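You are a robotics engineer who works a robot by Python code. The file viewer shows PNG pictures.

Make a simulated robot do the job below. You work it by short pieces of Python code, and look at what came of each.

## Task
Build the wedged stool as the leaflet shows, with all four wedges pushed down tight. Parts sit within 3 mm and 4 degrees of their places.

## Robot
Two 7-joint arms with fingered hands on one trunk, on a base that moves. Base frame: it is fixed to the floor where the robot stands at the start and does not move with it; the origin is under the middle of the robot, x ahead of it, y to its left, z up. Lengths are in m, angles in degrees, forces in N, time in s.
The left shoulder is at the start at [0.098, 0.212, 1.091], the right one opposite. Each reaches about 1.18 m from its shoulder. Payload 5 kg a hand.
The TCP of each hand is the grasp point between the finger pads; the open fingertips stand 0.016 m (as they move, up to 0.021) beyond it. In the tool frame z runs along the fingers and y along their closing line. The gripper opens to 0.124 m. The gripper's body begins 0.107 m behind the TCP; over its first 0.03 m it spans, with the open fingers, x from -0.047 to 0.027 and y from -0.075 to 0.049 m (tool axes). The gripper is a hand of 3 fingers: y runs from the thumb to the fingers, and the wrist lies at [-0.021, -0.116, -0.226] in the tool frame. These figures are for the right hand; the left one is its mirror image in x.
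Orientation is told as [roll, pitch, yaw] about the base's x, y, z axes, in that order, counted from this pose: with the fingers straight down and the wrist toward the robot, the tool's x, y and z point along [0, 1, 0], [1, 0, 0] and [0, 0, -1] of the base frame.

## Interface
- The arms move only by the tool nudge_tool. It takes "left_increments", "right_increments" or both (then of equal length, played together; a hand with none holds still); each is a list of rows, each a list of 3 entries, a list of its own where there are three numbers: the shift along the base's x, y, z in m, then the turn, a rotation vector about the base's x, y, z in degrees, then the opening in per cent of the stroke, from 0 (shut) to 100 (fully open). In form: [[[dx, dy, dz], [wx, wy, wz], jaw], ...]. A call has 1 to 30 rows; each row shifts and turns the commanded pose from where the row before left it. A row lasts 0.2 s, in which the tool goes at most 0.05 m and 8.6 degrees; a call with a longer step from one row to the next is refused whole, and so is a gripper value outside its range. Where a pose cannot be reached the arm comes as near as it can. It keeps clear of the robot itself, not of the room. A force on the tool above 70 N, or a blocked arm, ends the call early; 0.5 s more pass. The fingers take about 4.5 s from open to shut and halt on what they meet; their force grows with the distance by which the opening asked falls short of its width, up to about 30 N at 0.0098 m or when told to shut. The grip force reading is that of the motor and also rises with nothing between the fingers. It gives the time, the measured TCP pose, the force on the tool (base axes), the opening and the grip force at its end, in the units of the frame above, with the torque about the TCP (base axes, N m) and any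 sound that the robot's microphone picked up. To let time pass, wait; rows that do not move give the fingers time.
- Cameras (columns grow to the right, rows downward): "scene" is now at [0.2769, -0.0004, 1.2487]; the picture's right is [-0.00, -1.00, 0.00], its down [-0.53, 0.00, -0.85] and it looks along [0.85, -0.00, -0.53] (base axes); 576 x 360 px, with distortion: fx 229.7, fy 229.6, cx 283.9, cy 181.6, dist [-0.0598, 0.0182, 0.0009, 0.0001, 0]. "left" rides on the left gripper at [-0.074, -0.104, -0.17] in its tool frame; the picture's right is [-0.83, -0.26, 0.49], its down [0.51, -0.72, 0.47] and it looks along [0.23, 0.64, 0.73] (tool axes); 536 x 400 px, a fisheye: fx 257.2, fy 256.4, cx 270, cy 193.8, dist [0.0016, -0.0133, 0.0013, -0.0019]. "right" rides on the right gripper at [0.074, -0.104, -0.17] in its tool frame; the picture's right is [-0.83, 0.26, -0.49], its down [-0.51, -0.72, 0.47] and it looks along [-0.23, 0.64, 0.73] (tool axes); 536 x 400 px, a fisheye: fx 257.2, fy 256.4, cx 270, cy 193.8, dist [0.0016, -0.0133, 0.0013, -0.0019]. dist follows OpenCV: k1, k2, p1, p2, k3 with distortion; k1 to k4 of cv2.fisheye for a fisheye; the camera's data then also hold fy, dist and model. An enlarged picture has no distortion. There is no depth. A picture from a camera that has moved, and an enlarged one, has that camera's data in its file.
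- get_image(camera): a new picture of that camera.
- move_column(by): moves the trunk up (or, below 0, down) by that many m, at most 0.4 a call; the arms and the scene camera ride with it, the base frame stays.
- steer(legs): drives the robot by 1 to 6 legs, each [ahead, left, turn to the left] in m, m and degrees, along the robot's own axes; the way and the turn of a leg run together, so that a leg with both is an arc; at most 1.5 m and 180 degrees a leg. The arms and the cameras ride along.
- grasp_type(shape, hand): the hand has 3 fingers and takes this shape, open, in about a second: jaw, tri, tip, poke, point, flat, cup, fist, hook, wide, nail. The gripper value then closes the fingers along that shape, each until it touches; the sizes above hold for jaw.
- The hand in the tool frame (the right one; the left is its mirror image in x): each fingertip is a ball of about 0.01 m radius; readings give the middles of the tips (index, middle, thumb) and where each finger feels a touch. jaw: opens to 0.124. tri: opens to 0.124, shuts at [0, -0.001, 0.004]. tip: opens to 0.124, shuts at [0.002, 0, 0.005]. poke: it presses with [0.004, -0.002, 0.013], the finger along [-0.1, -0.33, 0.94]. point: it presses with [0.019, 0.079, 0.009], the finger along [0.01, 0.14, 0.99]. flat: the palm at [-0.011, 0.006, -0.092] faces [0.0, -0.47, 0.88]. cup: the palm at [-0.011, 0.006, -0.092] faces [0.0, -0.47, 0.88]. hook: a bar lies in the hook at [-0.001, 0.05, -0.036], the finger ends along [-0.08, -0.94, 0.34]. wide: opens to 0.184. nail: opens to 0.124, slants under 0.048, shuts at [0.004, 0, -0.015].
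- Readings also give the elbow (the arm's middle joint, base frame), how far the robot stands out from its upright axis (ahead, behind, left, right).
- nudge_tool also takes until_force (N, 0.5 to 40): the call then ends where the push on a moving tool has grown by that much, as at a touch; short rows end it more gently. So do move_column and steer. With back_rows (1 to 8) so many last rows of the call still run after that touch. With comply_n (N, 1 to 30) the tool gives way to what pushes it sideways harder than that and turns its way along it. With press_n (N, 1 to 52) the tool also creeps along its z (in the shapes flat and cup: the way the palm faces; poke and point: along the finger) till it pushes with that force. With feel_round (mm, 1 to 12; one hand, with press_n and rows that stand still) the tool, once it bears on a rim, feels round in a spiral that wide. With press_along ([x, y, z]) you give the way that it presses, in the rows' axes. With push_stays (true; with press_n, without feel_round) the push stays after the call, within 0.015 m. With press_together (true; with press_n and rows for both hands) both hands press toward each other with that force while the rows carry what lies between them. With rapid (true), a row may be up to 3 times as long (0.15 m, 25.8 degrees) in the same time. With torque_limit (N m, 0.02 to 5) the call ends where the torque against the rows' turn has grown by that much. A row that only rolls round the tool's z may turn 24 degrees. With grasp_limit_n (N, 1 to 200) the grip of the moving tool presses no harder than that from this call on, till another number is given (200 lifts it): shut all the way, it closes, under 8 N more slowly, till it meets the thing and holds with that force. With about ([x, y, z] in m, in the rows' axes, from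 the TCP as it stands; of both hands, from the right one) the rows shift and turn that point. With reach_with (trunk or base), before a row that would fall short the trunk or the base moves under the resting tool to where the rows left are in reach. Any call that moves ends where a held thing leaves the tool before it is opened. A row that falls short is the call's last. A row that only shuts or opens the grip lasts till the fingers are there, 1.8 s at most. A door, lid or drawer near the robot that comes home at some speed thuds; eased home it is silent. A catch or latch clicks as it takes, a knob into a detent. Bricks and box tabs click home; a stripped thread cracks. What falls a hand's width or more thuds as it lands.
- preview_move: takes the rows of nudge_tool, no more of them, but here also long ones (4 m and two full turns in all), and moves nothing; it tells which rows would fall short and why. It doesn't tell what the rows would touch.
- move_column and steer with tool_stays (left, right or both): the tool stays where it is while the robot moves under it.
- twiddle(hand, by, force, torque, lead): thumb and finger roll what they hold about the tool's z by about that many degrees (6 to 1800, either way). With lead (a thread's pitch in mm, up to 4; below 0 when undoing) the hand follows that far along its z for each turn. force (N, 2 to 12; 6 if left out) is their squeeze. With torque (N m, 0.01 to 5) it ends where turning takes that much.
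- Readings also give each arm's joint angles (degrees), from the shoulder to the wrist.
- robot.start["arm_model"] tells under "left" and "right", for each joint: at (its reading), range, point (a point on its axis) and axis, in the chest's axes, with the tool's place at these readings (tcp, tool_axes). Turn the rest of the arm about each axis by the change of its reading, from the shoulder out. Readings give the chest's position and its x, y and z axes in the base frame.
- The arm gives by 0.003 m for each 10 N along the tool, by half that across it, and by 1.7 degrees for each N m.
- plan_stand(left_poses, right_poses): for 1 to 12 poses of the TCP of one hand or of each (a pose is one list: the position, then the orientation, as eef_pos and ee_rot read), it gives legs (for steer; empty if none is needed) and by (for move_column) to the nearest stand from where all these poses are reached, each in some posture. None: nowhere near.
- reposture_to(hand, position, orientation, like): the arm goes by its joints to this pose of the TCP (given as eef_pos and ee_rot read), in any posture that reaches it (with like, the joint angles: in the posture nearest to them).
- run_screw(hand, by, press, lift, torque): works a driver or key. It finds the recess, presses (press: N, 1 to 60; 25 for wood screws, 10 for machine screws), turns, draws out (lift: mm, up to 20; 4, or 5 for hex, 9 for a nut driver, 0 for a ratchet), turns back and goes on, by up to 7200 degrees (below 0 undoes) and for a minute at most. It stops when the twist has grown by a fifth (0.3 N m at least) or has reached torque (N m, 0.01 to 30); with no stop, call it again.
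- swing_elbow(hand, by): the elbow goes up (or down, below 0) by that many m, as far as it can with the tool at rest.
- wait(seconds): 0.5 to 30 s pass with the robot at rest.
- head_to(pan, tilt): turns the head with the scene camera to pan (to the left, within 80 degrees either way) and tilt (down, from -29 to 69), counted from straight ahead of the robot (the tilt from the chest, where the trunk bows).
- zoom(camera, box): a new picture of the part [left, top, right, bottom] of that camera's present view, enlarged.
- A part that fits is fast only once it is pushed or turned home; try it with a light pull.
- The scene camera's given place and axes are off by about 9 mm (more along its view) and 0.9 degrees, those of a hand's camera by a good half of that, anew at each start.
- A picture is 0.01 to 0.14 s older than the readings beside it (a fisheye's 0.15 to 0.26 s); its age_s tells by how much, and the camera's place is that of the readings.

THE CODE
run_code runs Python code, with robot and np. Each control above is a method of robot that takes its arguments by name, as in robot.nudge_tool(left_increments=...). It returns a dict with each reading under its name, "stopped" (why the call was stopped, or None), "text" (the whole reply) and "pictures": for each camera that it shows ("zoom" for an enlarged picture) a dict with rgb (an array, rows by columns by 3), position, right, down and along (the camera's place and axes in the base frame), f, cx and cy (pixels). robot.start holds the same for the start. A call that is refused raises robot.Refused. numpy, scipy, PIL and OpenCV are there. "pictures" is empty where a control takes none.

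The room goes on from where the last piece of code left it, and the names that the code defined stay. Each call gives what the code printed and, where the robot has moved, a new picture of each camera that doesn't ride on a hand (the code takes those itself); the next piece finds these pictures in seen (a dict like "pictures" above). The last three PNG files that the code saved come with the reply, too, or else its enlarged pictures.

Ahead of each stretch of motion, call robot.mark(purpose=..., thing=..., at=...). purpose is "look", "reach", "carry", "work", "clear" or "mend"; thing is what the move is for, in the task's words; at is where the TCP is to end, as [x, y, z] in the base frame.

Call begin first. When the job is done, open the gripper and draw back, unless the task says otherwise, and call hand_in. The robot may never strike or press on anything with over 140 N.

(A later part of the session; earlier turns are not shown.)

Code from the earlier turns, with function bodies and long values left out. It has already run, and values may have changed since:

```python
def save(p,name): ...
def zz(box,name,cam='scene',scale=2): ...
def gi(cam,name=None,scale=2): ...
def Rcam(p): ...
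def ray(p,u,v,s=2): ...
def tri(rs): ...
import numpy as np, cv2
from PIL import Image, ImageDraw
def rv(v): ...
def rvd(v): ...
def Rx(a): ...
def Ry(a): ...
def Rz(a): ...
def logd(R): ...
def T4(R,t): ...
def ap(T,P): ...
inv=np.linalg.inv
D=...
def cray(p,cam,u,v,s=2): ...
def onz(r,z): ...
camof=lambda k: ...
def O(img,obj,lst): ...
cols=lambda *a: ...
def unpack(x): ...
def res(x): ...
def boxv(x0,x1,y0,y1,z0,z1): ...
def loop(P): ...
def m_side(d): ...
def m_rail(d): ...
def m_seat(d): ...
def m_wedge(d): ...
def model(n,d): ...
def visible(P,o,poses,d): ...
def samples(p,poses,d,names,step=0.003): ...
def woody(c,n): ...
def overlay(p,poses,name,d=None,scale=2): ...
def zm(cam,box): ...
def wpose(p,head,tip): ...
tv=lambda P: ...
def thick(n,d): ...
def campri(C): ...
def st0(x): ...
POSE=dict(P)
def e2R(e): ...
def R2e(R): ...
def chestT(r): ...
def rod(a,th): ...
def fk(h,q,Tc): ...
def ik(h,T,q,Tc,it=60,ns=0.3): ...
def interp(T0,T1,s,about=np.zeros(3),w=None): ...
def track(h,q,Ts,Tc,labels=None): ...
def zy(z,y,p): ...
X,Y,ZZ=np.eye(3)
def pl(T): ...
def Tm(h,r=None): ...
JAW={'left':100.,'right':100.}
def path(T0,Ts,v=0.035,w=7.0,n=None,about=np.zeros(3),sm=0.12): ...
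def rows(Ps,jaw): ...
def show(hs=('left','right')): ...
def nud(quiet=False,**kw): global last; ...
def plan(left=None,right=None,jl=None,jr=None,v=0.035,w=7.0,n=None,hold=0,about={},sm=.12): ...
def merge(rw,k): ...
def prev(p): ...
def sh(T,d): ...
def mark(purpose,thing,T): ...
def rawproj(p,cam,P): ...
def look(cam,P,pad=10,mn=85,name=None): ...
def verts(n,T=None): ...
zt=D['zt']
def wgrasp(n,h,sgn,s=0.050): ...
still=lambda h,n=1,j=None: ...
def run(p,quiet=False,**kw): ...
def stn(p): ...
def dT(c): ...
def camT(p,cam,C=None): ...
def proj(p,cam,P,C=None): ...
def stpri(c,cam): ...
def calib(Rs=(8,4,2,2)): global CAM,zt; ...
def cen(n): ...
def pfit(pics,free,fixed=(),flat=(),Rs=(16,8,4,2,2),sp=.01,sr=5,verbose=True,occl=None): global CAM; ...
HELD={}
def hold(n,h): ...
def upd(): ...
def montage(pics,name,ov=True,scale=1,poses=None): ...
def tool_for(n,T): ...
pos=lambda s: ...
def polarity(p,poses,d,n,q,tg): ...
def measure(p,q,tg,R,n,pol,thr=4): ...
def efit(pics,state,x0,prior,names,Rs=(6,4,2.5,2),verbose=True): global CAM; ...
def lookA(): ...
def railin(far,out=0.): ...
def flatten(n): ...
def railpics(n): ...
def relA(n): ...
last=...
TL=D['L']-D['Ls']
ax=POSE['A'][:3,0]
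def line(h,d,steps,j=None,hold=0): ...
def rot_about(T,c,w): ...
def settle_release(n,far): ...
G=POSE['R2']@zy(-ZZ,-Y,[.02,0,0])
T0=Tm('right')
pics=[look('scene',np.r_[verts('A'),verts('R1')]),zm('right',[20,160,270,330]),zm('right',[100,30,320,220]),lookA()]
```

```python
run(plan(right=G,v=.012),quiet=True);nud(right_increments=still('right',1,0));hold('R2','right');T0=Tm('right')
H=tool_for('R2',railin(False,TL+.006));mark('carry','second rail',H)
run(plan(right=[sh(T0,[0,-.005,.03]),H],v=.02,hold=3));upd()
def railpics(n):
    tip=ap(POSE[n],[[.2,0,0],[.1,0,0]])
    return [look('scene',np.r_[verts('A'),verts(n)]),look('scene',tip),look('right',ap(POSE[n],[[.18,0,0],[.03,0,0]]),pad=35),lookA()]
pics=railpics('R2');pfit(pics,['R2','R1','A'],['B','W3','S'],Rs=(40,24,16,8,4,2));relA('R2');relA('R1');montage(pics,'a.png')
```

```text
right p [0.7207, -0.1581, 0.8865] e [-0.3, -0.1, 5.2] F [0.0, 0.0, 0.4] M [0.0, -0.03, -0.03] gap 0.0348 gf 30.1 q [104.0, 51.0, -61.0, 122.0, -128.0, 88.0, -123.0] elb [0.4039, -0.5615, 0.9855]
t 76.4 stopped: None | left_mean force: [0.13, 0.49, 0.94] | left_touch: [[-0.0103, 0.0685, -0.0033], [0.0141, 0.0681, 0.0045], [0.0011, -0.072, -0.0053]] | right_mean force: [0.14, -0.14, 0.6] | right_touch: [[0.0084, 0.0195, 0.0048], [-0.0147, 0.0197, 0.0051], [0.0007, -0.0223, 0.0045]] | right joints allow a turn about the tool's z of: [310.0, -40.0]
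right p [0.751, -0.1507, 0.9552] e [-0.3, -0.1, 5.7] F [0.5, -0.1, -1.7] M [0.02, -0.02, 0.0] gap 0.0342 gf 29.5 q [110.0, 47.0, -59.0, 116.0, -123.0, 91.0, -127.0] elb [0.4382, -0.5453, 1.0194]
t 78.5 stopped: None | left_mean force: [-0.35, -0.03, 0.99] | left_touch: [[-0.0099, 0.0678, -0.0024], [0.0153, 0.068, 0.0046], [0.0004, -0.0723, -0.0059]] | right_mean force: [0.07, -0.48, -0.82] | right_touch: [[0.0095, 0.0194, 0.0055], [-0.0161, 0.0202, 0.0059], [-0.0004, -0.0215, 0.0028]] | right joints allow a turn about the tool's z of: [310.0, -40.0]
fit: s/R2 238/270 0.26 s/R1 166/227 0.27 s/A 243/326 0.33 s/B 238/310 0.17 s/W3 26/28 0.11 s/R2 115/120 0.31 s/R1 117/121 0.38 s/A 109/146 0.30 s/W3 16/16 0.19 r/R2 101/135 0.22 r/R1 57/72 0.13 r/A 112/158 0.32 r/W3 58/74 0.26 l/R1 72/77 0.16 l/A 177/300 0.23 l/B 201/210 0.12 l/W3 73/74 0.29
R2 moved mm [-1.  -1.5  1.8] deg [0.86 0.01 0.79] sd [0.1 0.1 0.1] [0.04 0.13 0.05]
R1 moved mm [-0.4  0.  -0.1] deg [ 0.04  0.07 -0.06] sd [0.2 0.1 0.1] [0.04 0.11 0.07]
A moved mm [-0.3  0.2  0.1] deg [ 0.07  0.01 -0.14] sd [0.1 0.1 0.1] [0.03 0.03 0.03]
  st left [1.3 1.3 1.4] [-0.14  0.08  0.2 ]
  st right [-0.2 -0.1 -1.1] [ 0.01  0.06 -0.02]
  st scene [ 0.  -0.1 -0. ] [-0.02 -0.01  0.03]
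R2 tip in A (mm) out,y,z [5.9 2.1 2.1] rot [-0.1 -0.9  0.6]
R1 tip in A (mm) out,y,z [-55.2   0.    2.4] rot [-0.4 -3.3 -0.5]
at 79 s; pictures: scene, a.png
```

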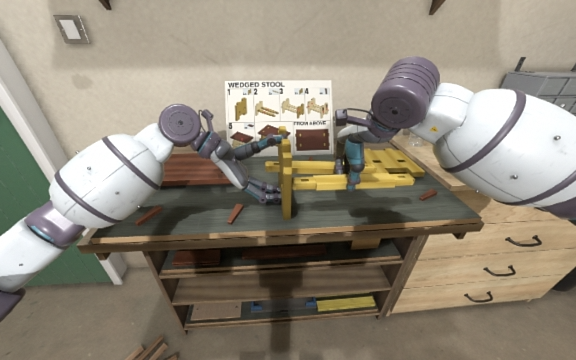

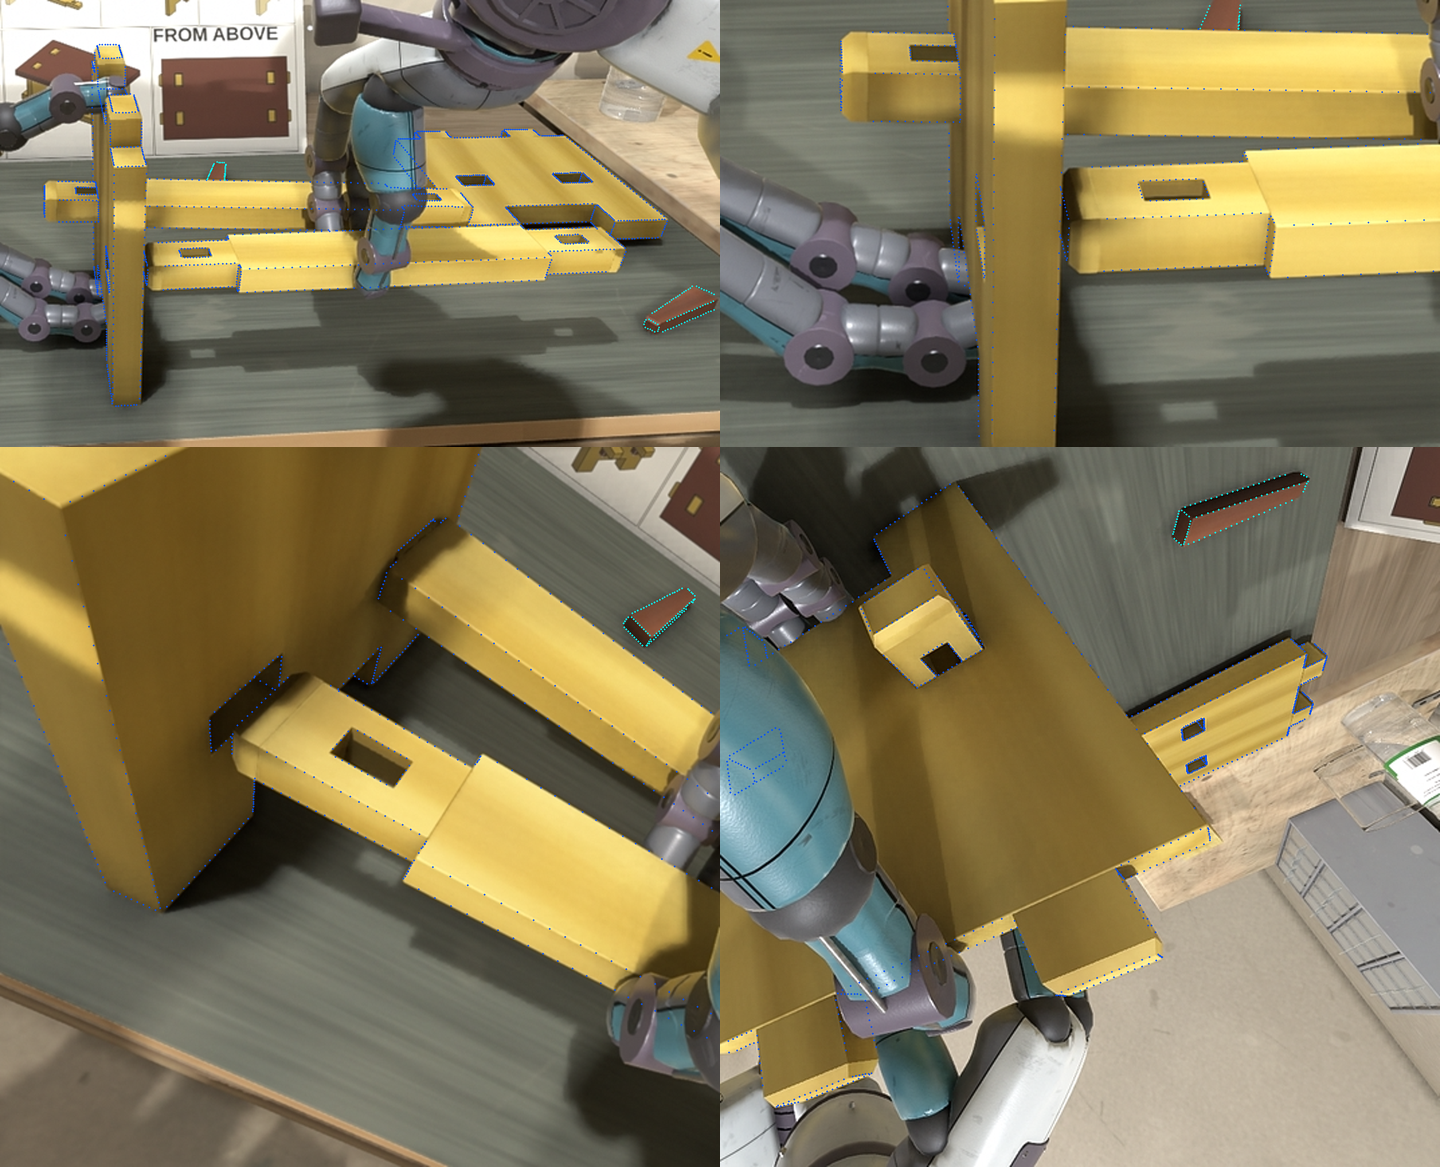

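```python
hold('R2','right');mark('work','second rail',tool_for('R2',railin(False)));ax=POSE['A'][:3,0]
rw=plan(right=tool_for('R2',railin(False,TL+.002)),v=.004,w=1)['right_increments']+line('right',ax,[.002,.003,.004]+[.005]*9+[.003,.0015,.001,.001],hold=2)
nud(right_increments=rw,until_force=4);upd()
pics=railpics('R2');pfit(pics,['R2','R1','A'],['B','W3','S'],Rs=(24,16,8,4,2),verbose=False);relA('R2');relA('R1');montage(pics,'a.png')
```

```text
right p [0.7453, -0.0884, 0.9569] e [-0.9, 0.0, 5.2] F [-1.0, -1.6, -0.9] M [-0.01, 0.0, 0.11] gap 0.0341 gf 30.1 q [112.0, 40.0, -62.0, 116.0, -126.0, 96.0, -121.0] elb [0.4763, -0.4972, 1.0157]
t 82.8 stopped: None | left_mean force: [0.31, 1.77, 0.45] | left_touch: [[-0.0104, 0.0684, -0.0024], [0.015, 0.0677, 0.0055], [0.0003, -0.0721, -0.0053]] | right_mean force: [-0.33, -2.32, -1.05] | right_touch: [[0.0066, 0.0197, 0.0047], [-0.0163, 0.0197, 0.0052], [-0.0001, -0.0223, 0.0033]] | right joints allow a turn about the tool's z of: [300.0, -40.0]
R2 moved mm [-0.9  0.6 -2.1] deg [-0.12 -0.13 -0.9 ] sd [0.1 0.1 0.1] [0.05 0.14 0.06]
R1 moved mm [-1.9 -0.2  0.2] deg [-0.08  0.14 -0.81] sd [0.2 0.1 0.1] [0.05 0.14 0.08]
A moved mm [-0.3  0.5  0.1] deg [-0.1  -0.03 -0.82] sd [0.1 0.1 0.1] [0.03 0.03 0.03]
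R2 tip in A (mm) out,y,z [-56.1  -0.7  -0.1] rot [-0.1 -0.2  0. ]
R1 tip in A (mm) out,y,z [-55.2   0.1   2.3] rot [-0.2 -3.4 -0.5]
at 83 s; pictures: scene, a.png
```

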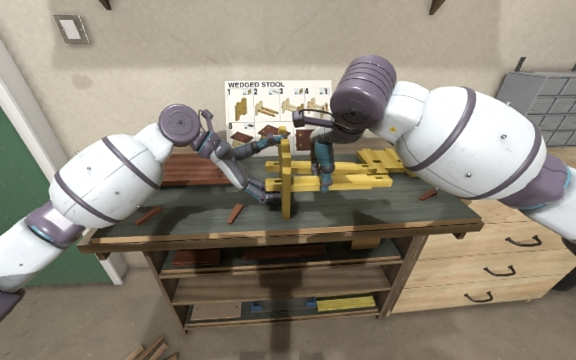

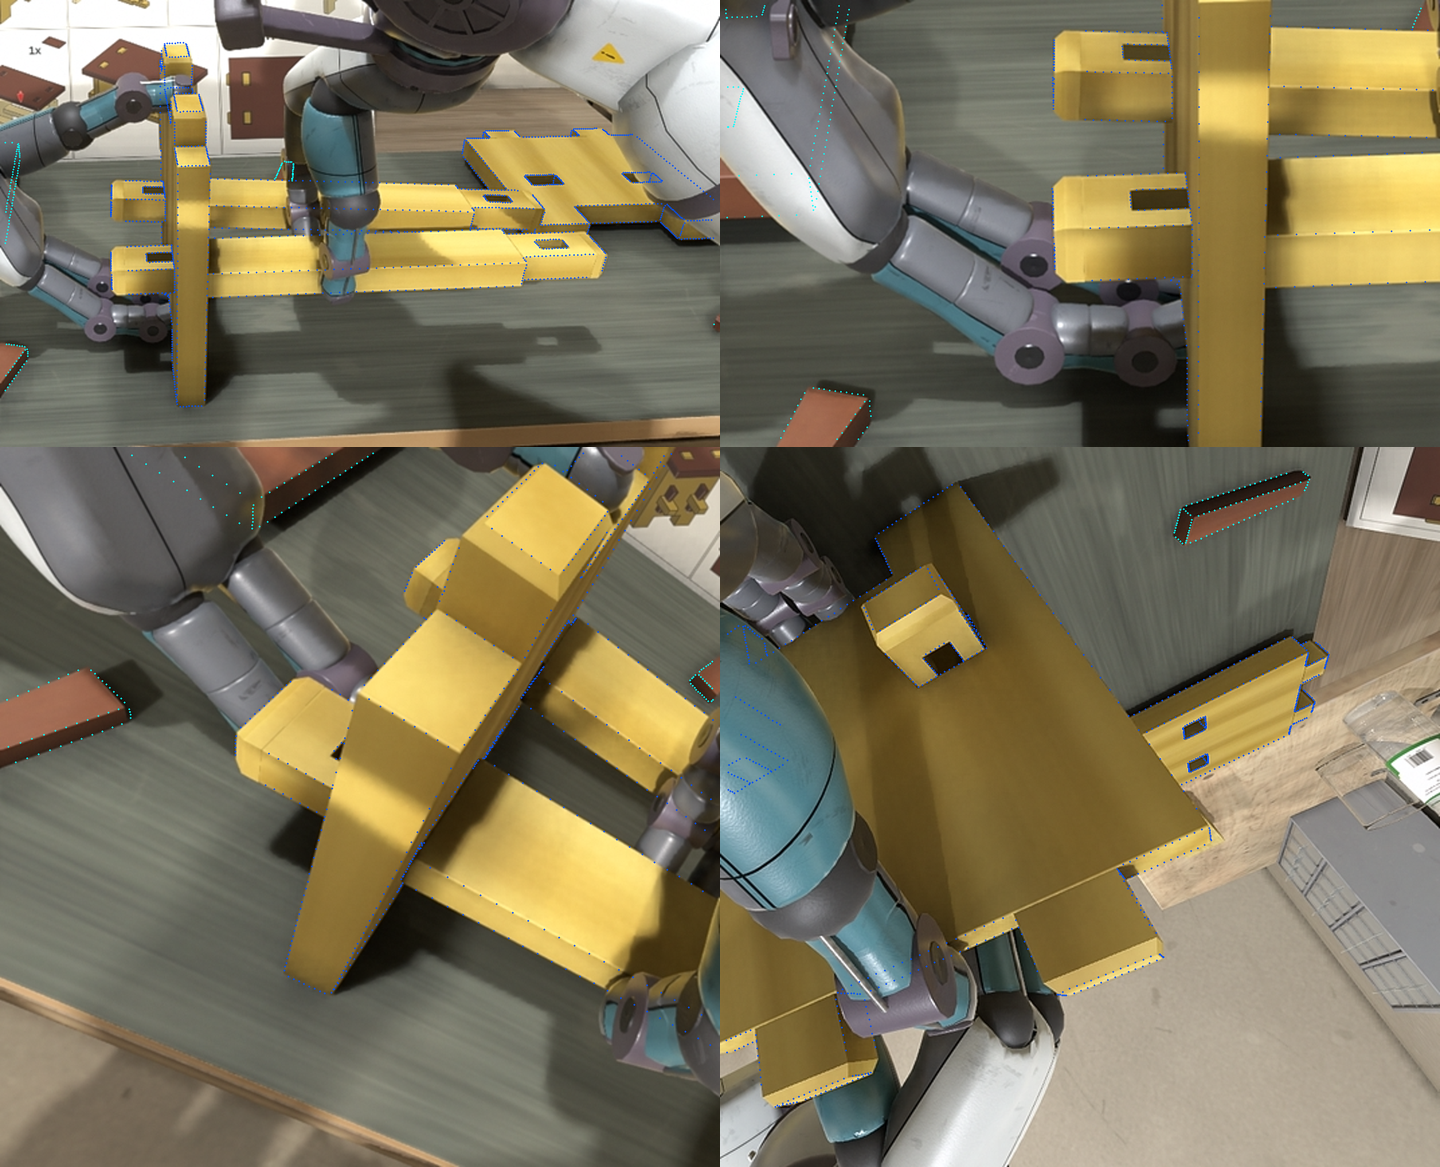

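```python
c=ap(POSE['A'],[-D['T']/2,D['hy'],D['hz']-.009]);hold('R2','right')
H=sh(rot_about(Tm('right'),c,-3.0*POSE['A'][:3,1]-0.6*ZZ),[0,0,-.0005])
run(plan(right=H,w=1.5),quiet=True);upd();del HELD['R2']
mark('clear','second rail',sh(H,[0,-.08,.07]))
nud(right_increments=still('right',2,45),quiet=True)
T0=Tm('right');GB=POSE['B']@zy(-X,Y,[0,0,.117]);GB[2,3]=POSE['B'][2,3]+D['T']/2-.007-.011;print(GB[:3,3],R2e(GB[:3,:3]))
mark('reach','second side',GB)
p=plan(right=[sh(T0,[0,0,.045]),T4(e2R([0,0,-25]),[.83,-.26,1.02]),sh(GB,[-.02,-.005,.075])],jr=lambda s:45 if s<.2 else 100,v=.03);prev(p);run(p)
last=robot.grasp_type(shape='wide',hand='right');JAW['right']=100;print(last['right_fingertips'])
pics=[look('scene',np.r_[verts('A'),verts('R1')]),look('scene',verts('B')),zm('right',[100,130,290,330]),lookA()]
pfit(pics,['R2','R1','A','B'],['W3','S'],flat=['B'],Rs=(24,16,8,4,2));relA('R2');relA('R1');montage(pics,'a.png');gi('right','b.png')
z=look('scene',ap(Tm('right'),[[0,.11,.07],[0,-.11,-.12]]),name='c.png')
```

```text
[ 1.0133 -0.3593  0.8778] [  0.       0.     -85.6987]
19 rows; preview: every row is in reach
right fingertips at the last pose, as now bent (base frame): [[1.003, -0.401, 0.947], [0.979, -0.403, 0.947], [0.989, -0.325, 0.948]]
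right p [0.9925, -0.3626, 0.9521] e [0.4, 0.2, -85.6] F [0.4, -1.1, 0.2] M [0.0, -0.02, 0.01] gap 0.1222 gf 0.1 q [128.0, 26.0, -81.0, 49.0, -132.0, 108.0, -80.0] elb [0.5439, -0.3883, 1.1126]
t 89.7 stopped: None | left_touch: [[-0.0088, 0.0678, -0.0036], [0.0155, 0.0678, 0.0046], [-0.0008, -0.0713, -0.0063]] | right joints allow a turn about the tool's z of: [20.0, -90.0]
[[0.0092, 0.1002, -0.0183], [-0.0161, 0.1009, -0.0172], [0.0014, -0.1018, -0.0177]]
fit: s/R2 230/237 0.24 s/R1 230/233 0.19 s/A 208/284 0.27 s/B 266/294 0.23 s/W3 27/29 0.26 s/R2 85/85 0.20 s/R1 94/98 0.24 s/B 300/345 0.17 r/B 132/241 0.17 l/R1 43/69 0.23 l/A 165/263 0.23 l/B 195/211 0.10 l/W3 73/74 0.33
R2 moved mm [ 1.6 -1.3 -2. ] deg [ 0.45 -0.33  0.44] sd [0.5 0.1 0.3] [0.11 0.15 0.17]
R1 moved mm [ 0.8 -0.3 -0.5] deg [ 0.18 -0.33 -0.13] sd [0.2 0.1 0.1] [0.04 0.16 0.06]
A moved mm [-0.6 -0.4  0.1] deg [0.19 0.05 0.11] sd [0.2 0.1 0.1] [0.04 0.04 0.05]
B moved mm [-0.7  0.3 -0. ] deg [ 0.   -0.   -0.04] sd [ 0.2  0.1 10. ] [5.   5.   0.03]
  st left [0.7 1.7 1.1] [-0.12  0.05  0.19]
  st right [-0.4 -0.8  0.4] [0.06 0.01 0.06]
  st scene [-0.1 -0.  -0.1] [-0.02 -0.01  0.01]
R2 tip in A (mm) out,y,z [-55.2  -2.6   1.4] rot [-0.6 -3.2 -0.1]
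R1 tip in A (mm) out,y,z [-55.   -1.7   2. ] rot [-0.6 -3.3 -0.7]
at 91 s; pictures: scene, a.png, b.png, c.png
```

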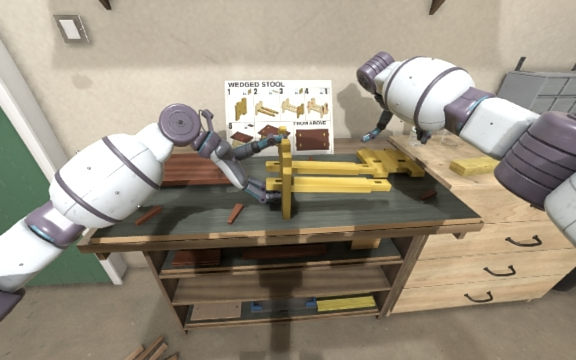

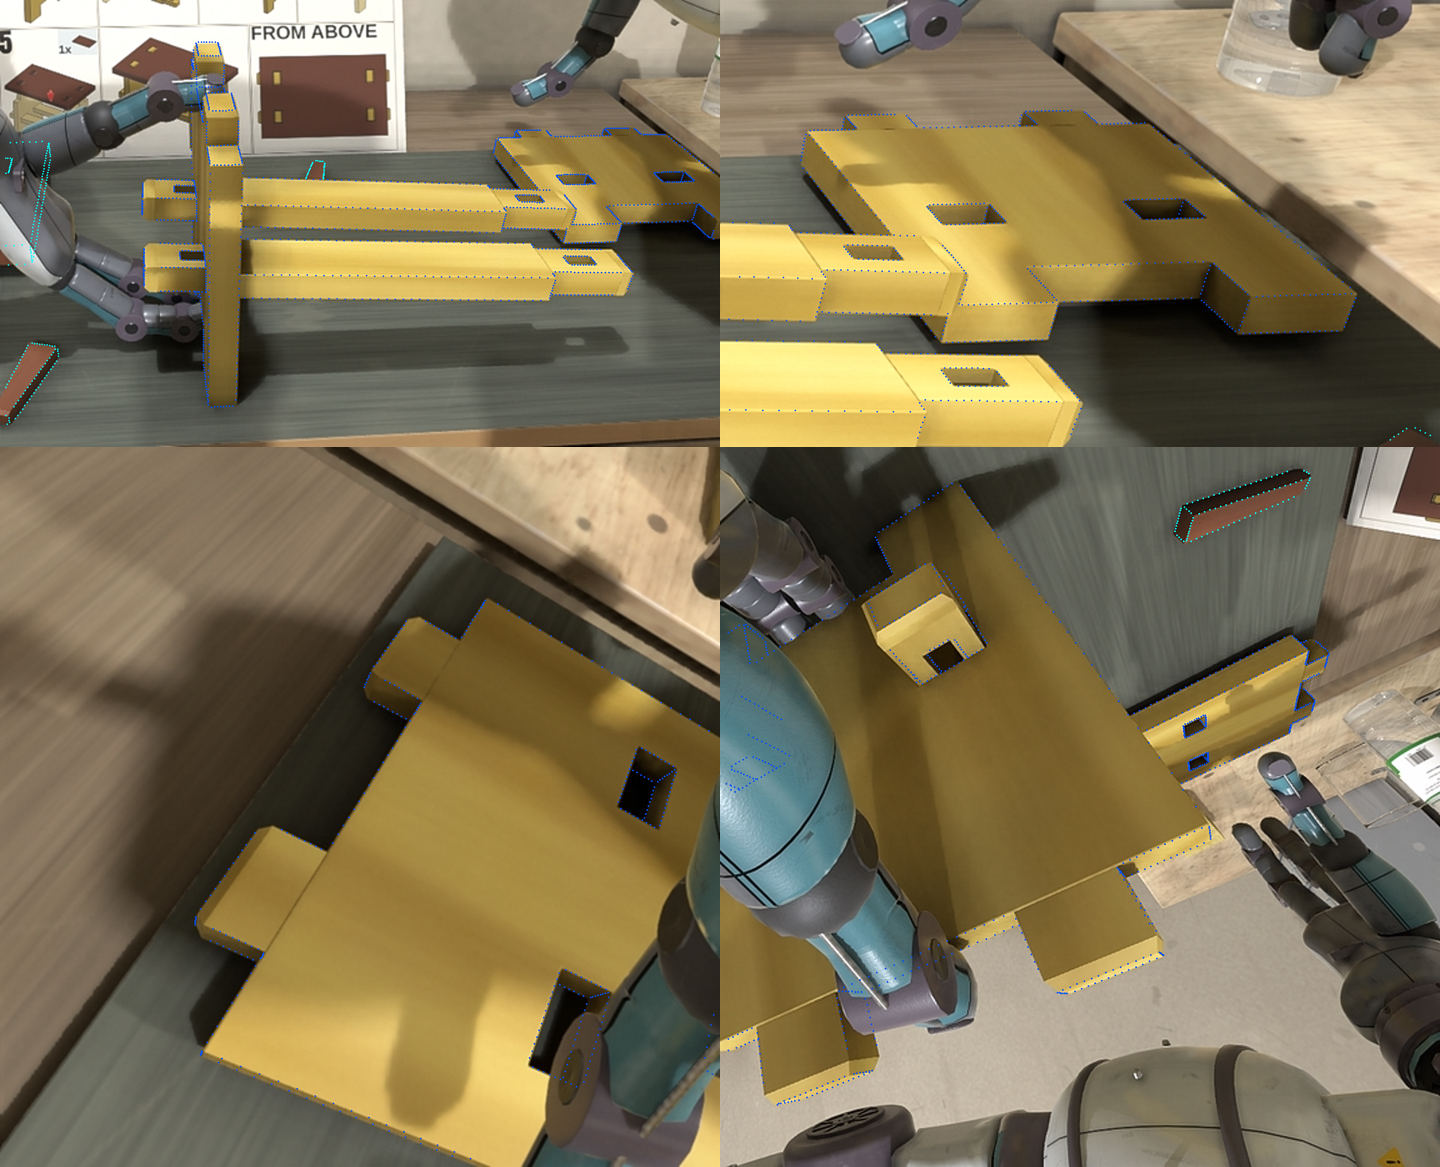

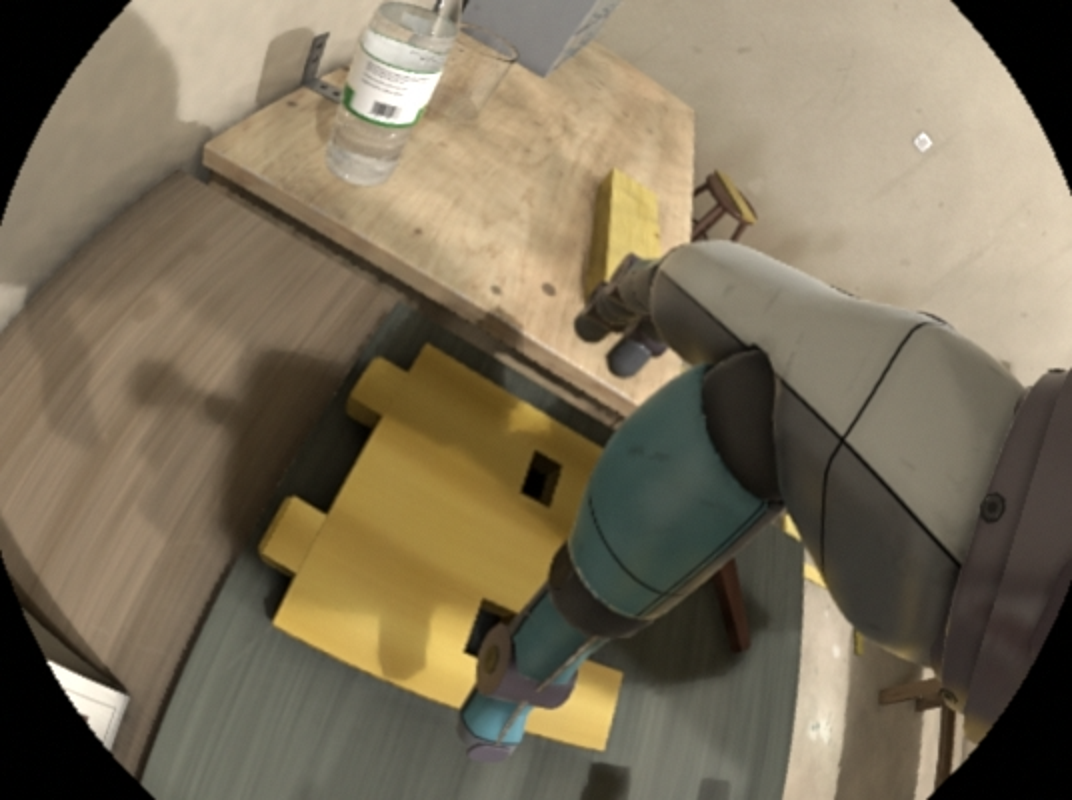

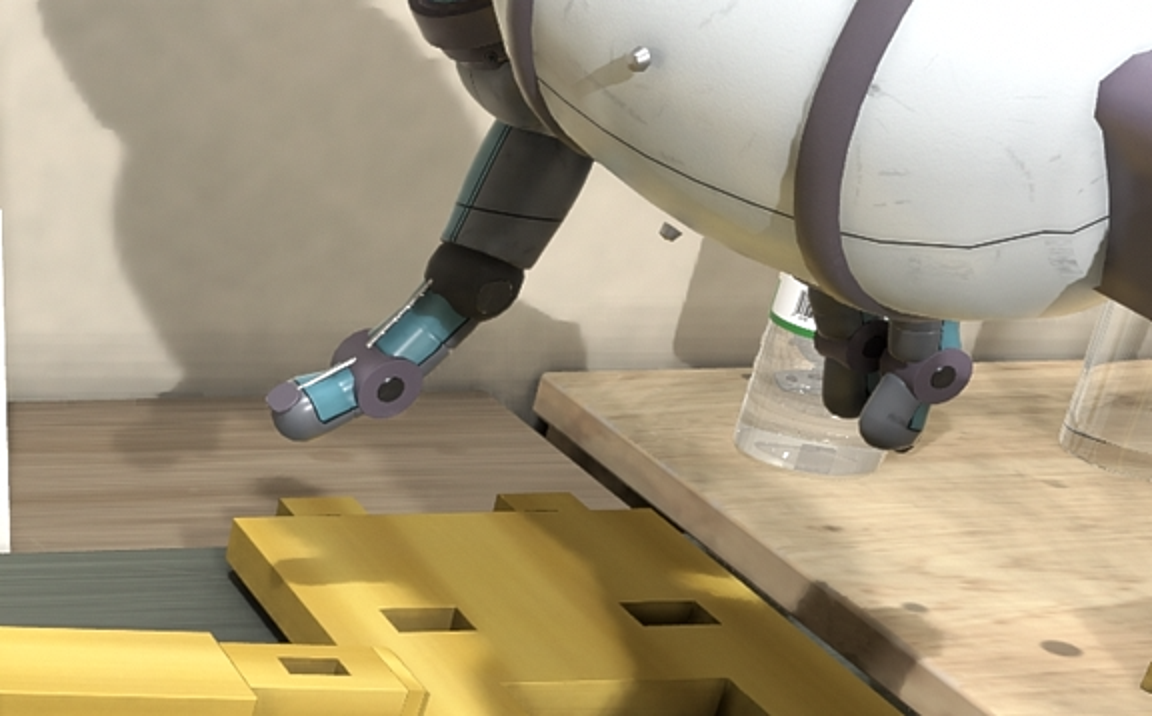

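```python
zs=z
zr=zm('right',[95,40,330,220]);im=Image.fromarray(zr['rgb']);im.resize((1072,1072),Image.BICUBIC).save('a.png')
zr2=zm('right',[215,290,315,390]);im=Image.fromarray(zr2['rgb']);im.resize((1072,1072),Image.BICUBIC).save('b.png')
zl=look('left',ap(Tm('right'),[[0,.11,.0],[0,-.11,0],[0,0,-.1]]),name='c.png')
```

```text
at 91 s; pictures: a.png, b.png, c.png
```

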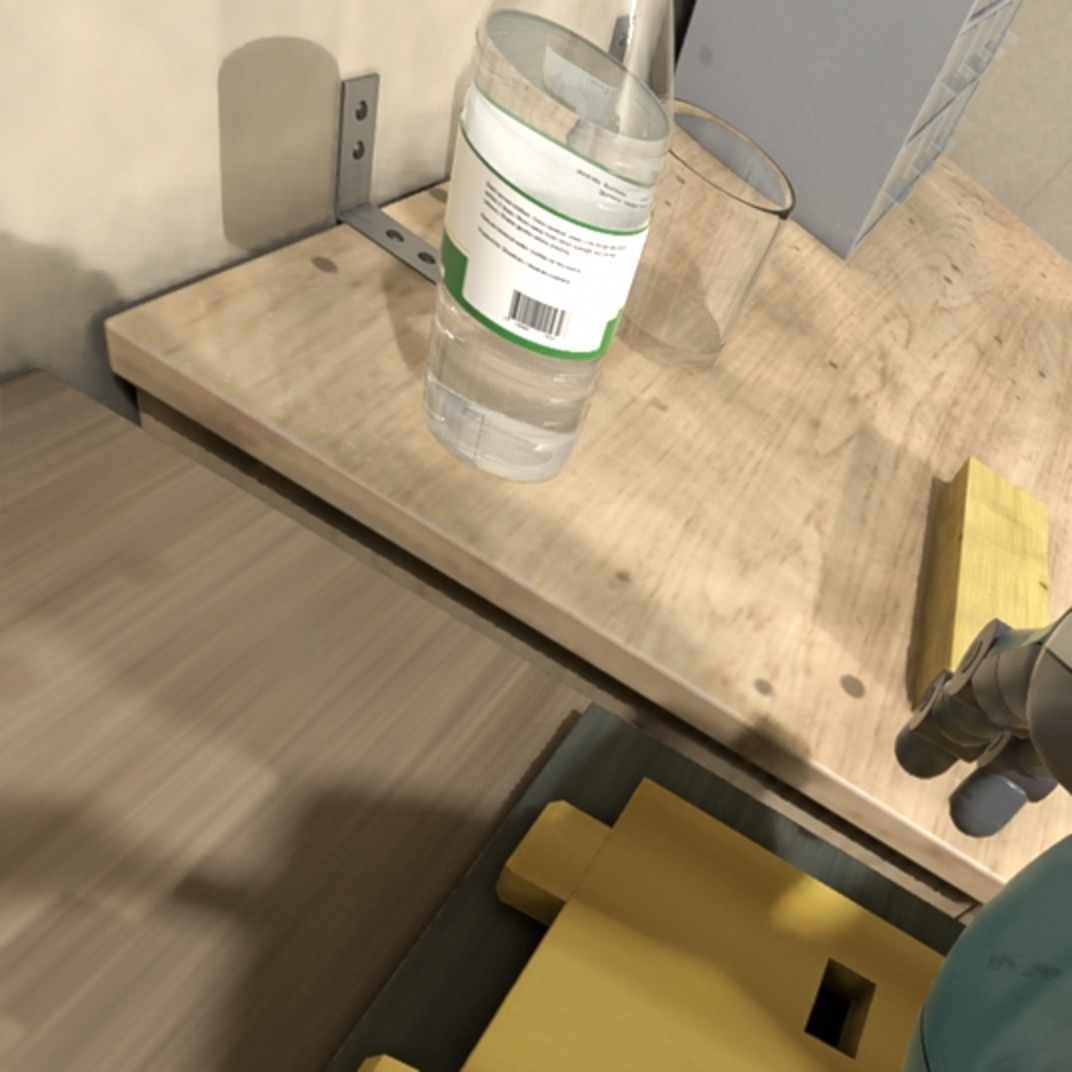

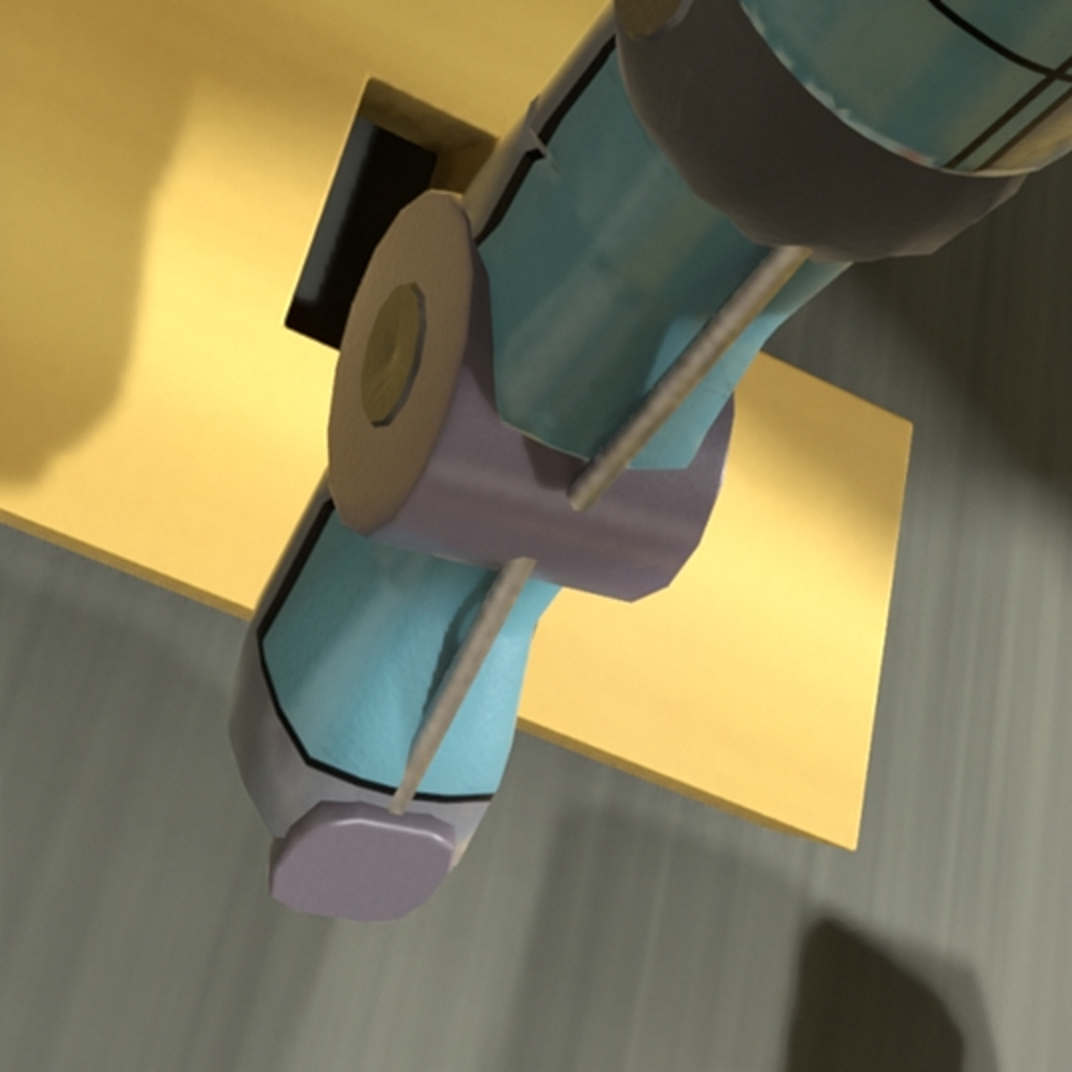

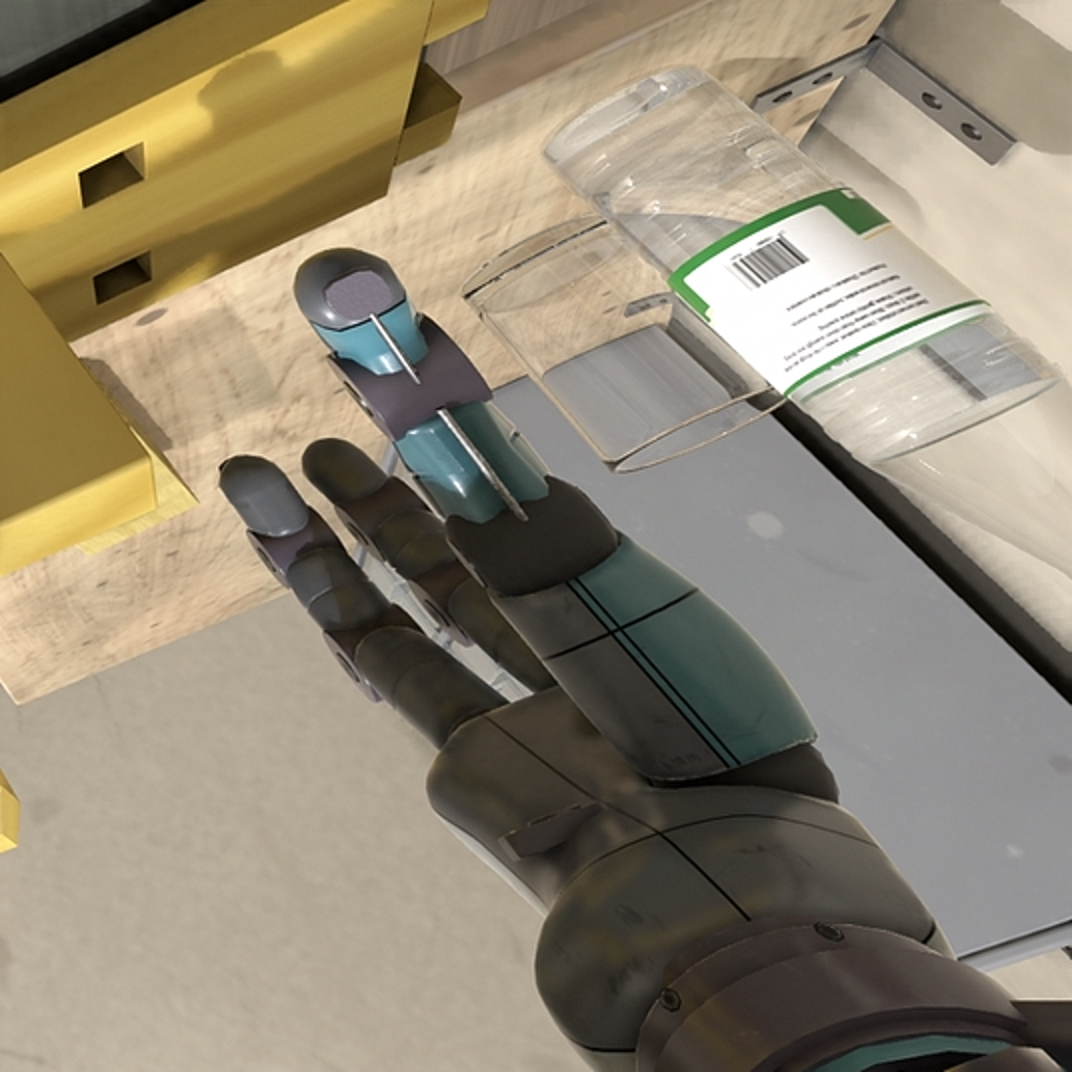

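```python
def onplane(r,T,ax,val):
    o,d=r;o=ap(inv(T),o);d=T[:3,:3].T@d;return o+d*(val-o[ax])/d[ax]
T=Tm('right')
print('IP',onplane(cray(zs,'scene',390,389),T,0,-.0145),onplane(cray(zr2,'right',392,355),T,0,.0155))
print('tip',onplane(cray(zs,'scene',299,411),T,0,.0),'MCP',onplane(cray(zs,'scene',497,297),T,0,-.018))
print('mid tip',onplane(cray(zs,'scene',886,423),T,0,-.016),'DIP',onplane(cray(zs,'scene',944,376),T,0,-.028))
x,e=tri([cray(zs,'scene',543,375),cray(zr,'right',108,323)]);print(x,e)
a=onz(cray(zr,'right',990,878),x[2]);print(a,ap(inv(POSE['B']),a),ap(inv(POSE['B']),x))
print('bottle',onz(cray(zr,'right',500,440),x[2]),'block',onz(cray(zr,'right',915,705),x[2]),onz(cray(zr,'right',945,490),x[2]))
```

```text
IP [-0.0145 -0.0783 -0.0307] [ 0.0155 -0.0766 -0.0364]
tip [ 0.     -0.1019 -0.0175] MCP [-0.018  -0.0506 -0.0635]
mid tip [-0.016   0.1023 -0.015 ] DIP [-0.028   0.1077 -0.0367]
[ 1.3236 -0.5046  0.8582] [np.float64(0.00013124862264613229), np.float64(0.00013124862264607073)]
[ 0.9221 -0.5365  0.8582] [-0.0289  0.1702  0.0136] [-0.0289  0.1682  0.4163]
bottle [ 1.2139 -0.5826  0.8582] block [ 0.9906 -0.608   0.8582] [ 1.0352 -0.8113  0.8582]
at 91 s; pictures: none, as the robot has not moved
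```

```python
GB=POSE['B']@zy(-X,Y,[0,0,.116]);GB[2,3]=POSE['B'][2,3]+D['T']/2-.0065-.010;GB[:3,:3]=GB[:3,:3]@Rx(2.5)
print(ap(inv(POSE['B'])@GB,[[0,-.094,-.01],[0,.094,-.01]]))
run(plan(right=[sh(GB,[0,0,.04]),sh(GB,[0,0,.015])],v=.02),quiet=True)
run(plan(right=GB,v=.008),until_force=3)
nud(right_increments=still('right',3,0));print(last['right_fingertips'])
z=look('scene',ap(Tm('right'),[[0,.11,.03],[0,-.11,-.05]]),name='a.png');zz([215,290,315,390],'b.png','right')
```

```text
[[ 0.0064 -0.0935  0.116 ]
 [-0.0018  0.0943  0.116 ]]
right p [1.01, -0.3614, 0.8795] e [-0.2, 2.6, -85.8] F [1.0, 0.2, -0.3] M [0.0, 0.03, 0.0] gap 0.1838 gf 0.0 q [124.0, 23.0, -81.0, 42.0, -132.0, 102.0, -80.0] elb [0.5528, -0.3654, 1.0809]
t 93.1 stopped: None | left_touch: [[-0.0106, 0.0686, -0.0026], [0.015, 0.0678, 0.0043], [-0.0012, -0.0726, -0.0058]] | right joints allow a turn about the tool's z of: [10.0, -90.0]
right p [1.0102, -0.3612, 0.89] e [0.4, 4.4, -86.0] F [0.7, -6.2, 16.5] M [1.23, 0.02, -0.01] gap 0.151 gf 19.3 q [124.0, 23.0, -80.0, 41.0, -130.0, 102.0, -81.0] elb [0.5541, -0.3658, 1.0851]
t 95.2 stopped: None | left_mean force: [-0.01, 0.03, -1.92] | left_touch: [[-0.01, 0.0677, -0.0035], [0.0152, 0.0685, 0.005], [-0.0018, -0.0722, -0.0061]] | right_mean force: [0.17, -1.88, 5.5] | right_touch: [[0.0091, 0.0714, -0.0077], [-0.0159, 0.0734, -0.0009], [-0.0002, -0.0869, 0.0007]] | right joints allow a turn about the tool's z of: [10.0, -90.0]
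[[0.0087, 0.0812, -0.0021], [-0.0164, 0.0815, -0.002], [0.0001, -0.0877, -0.0064]]
at 95 s; pictures: scene, a.png, b.png
```

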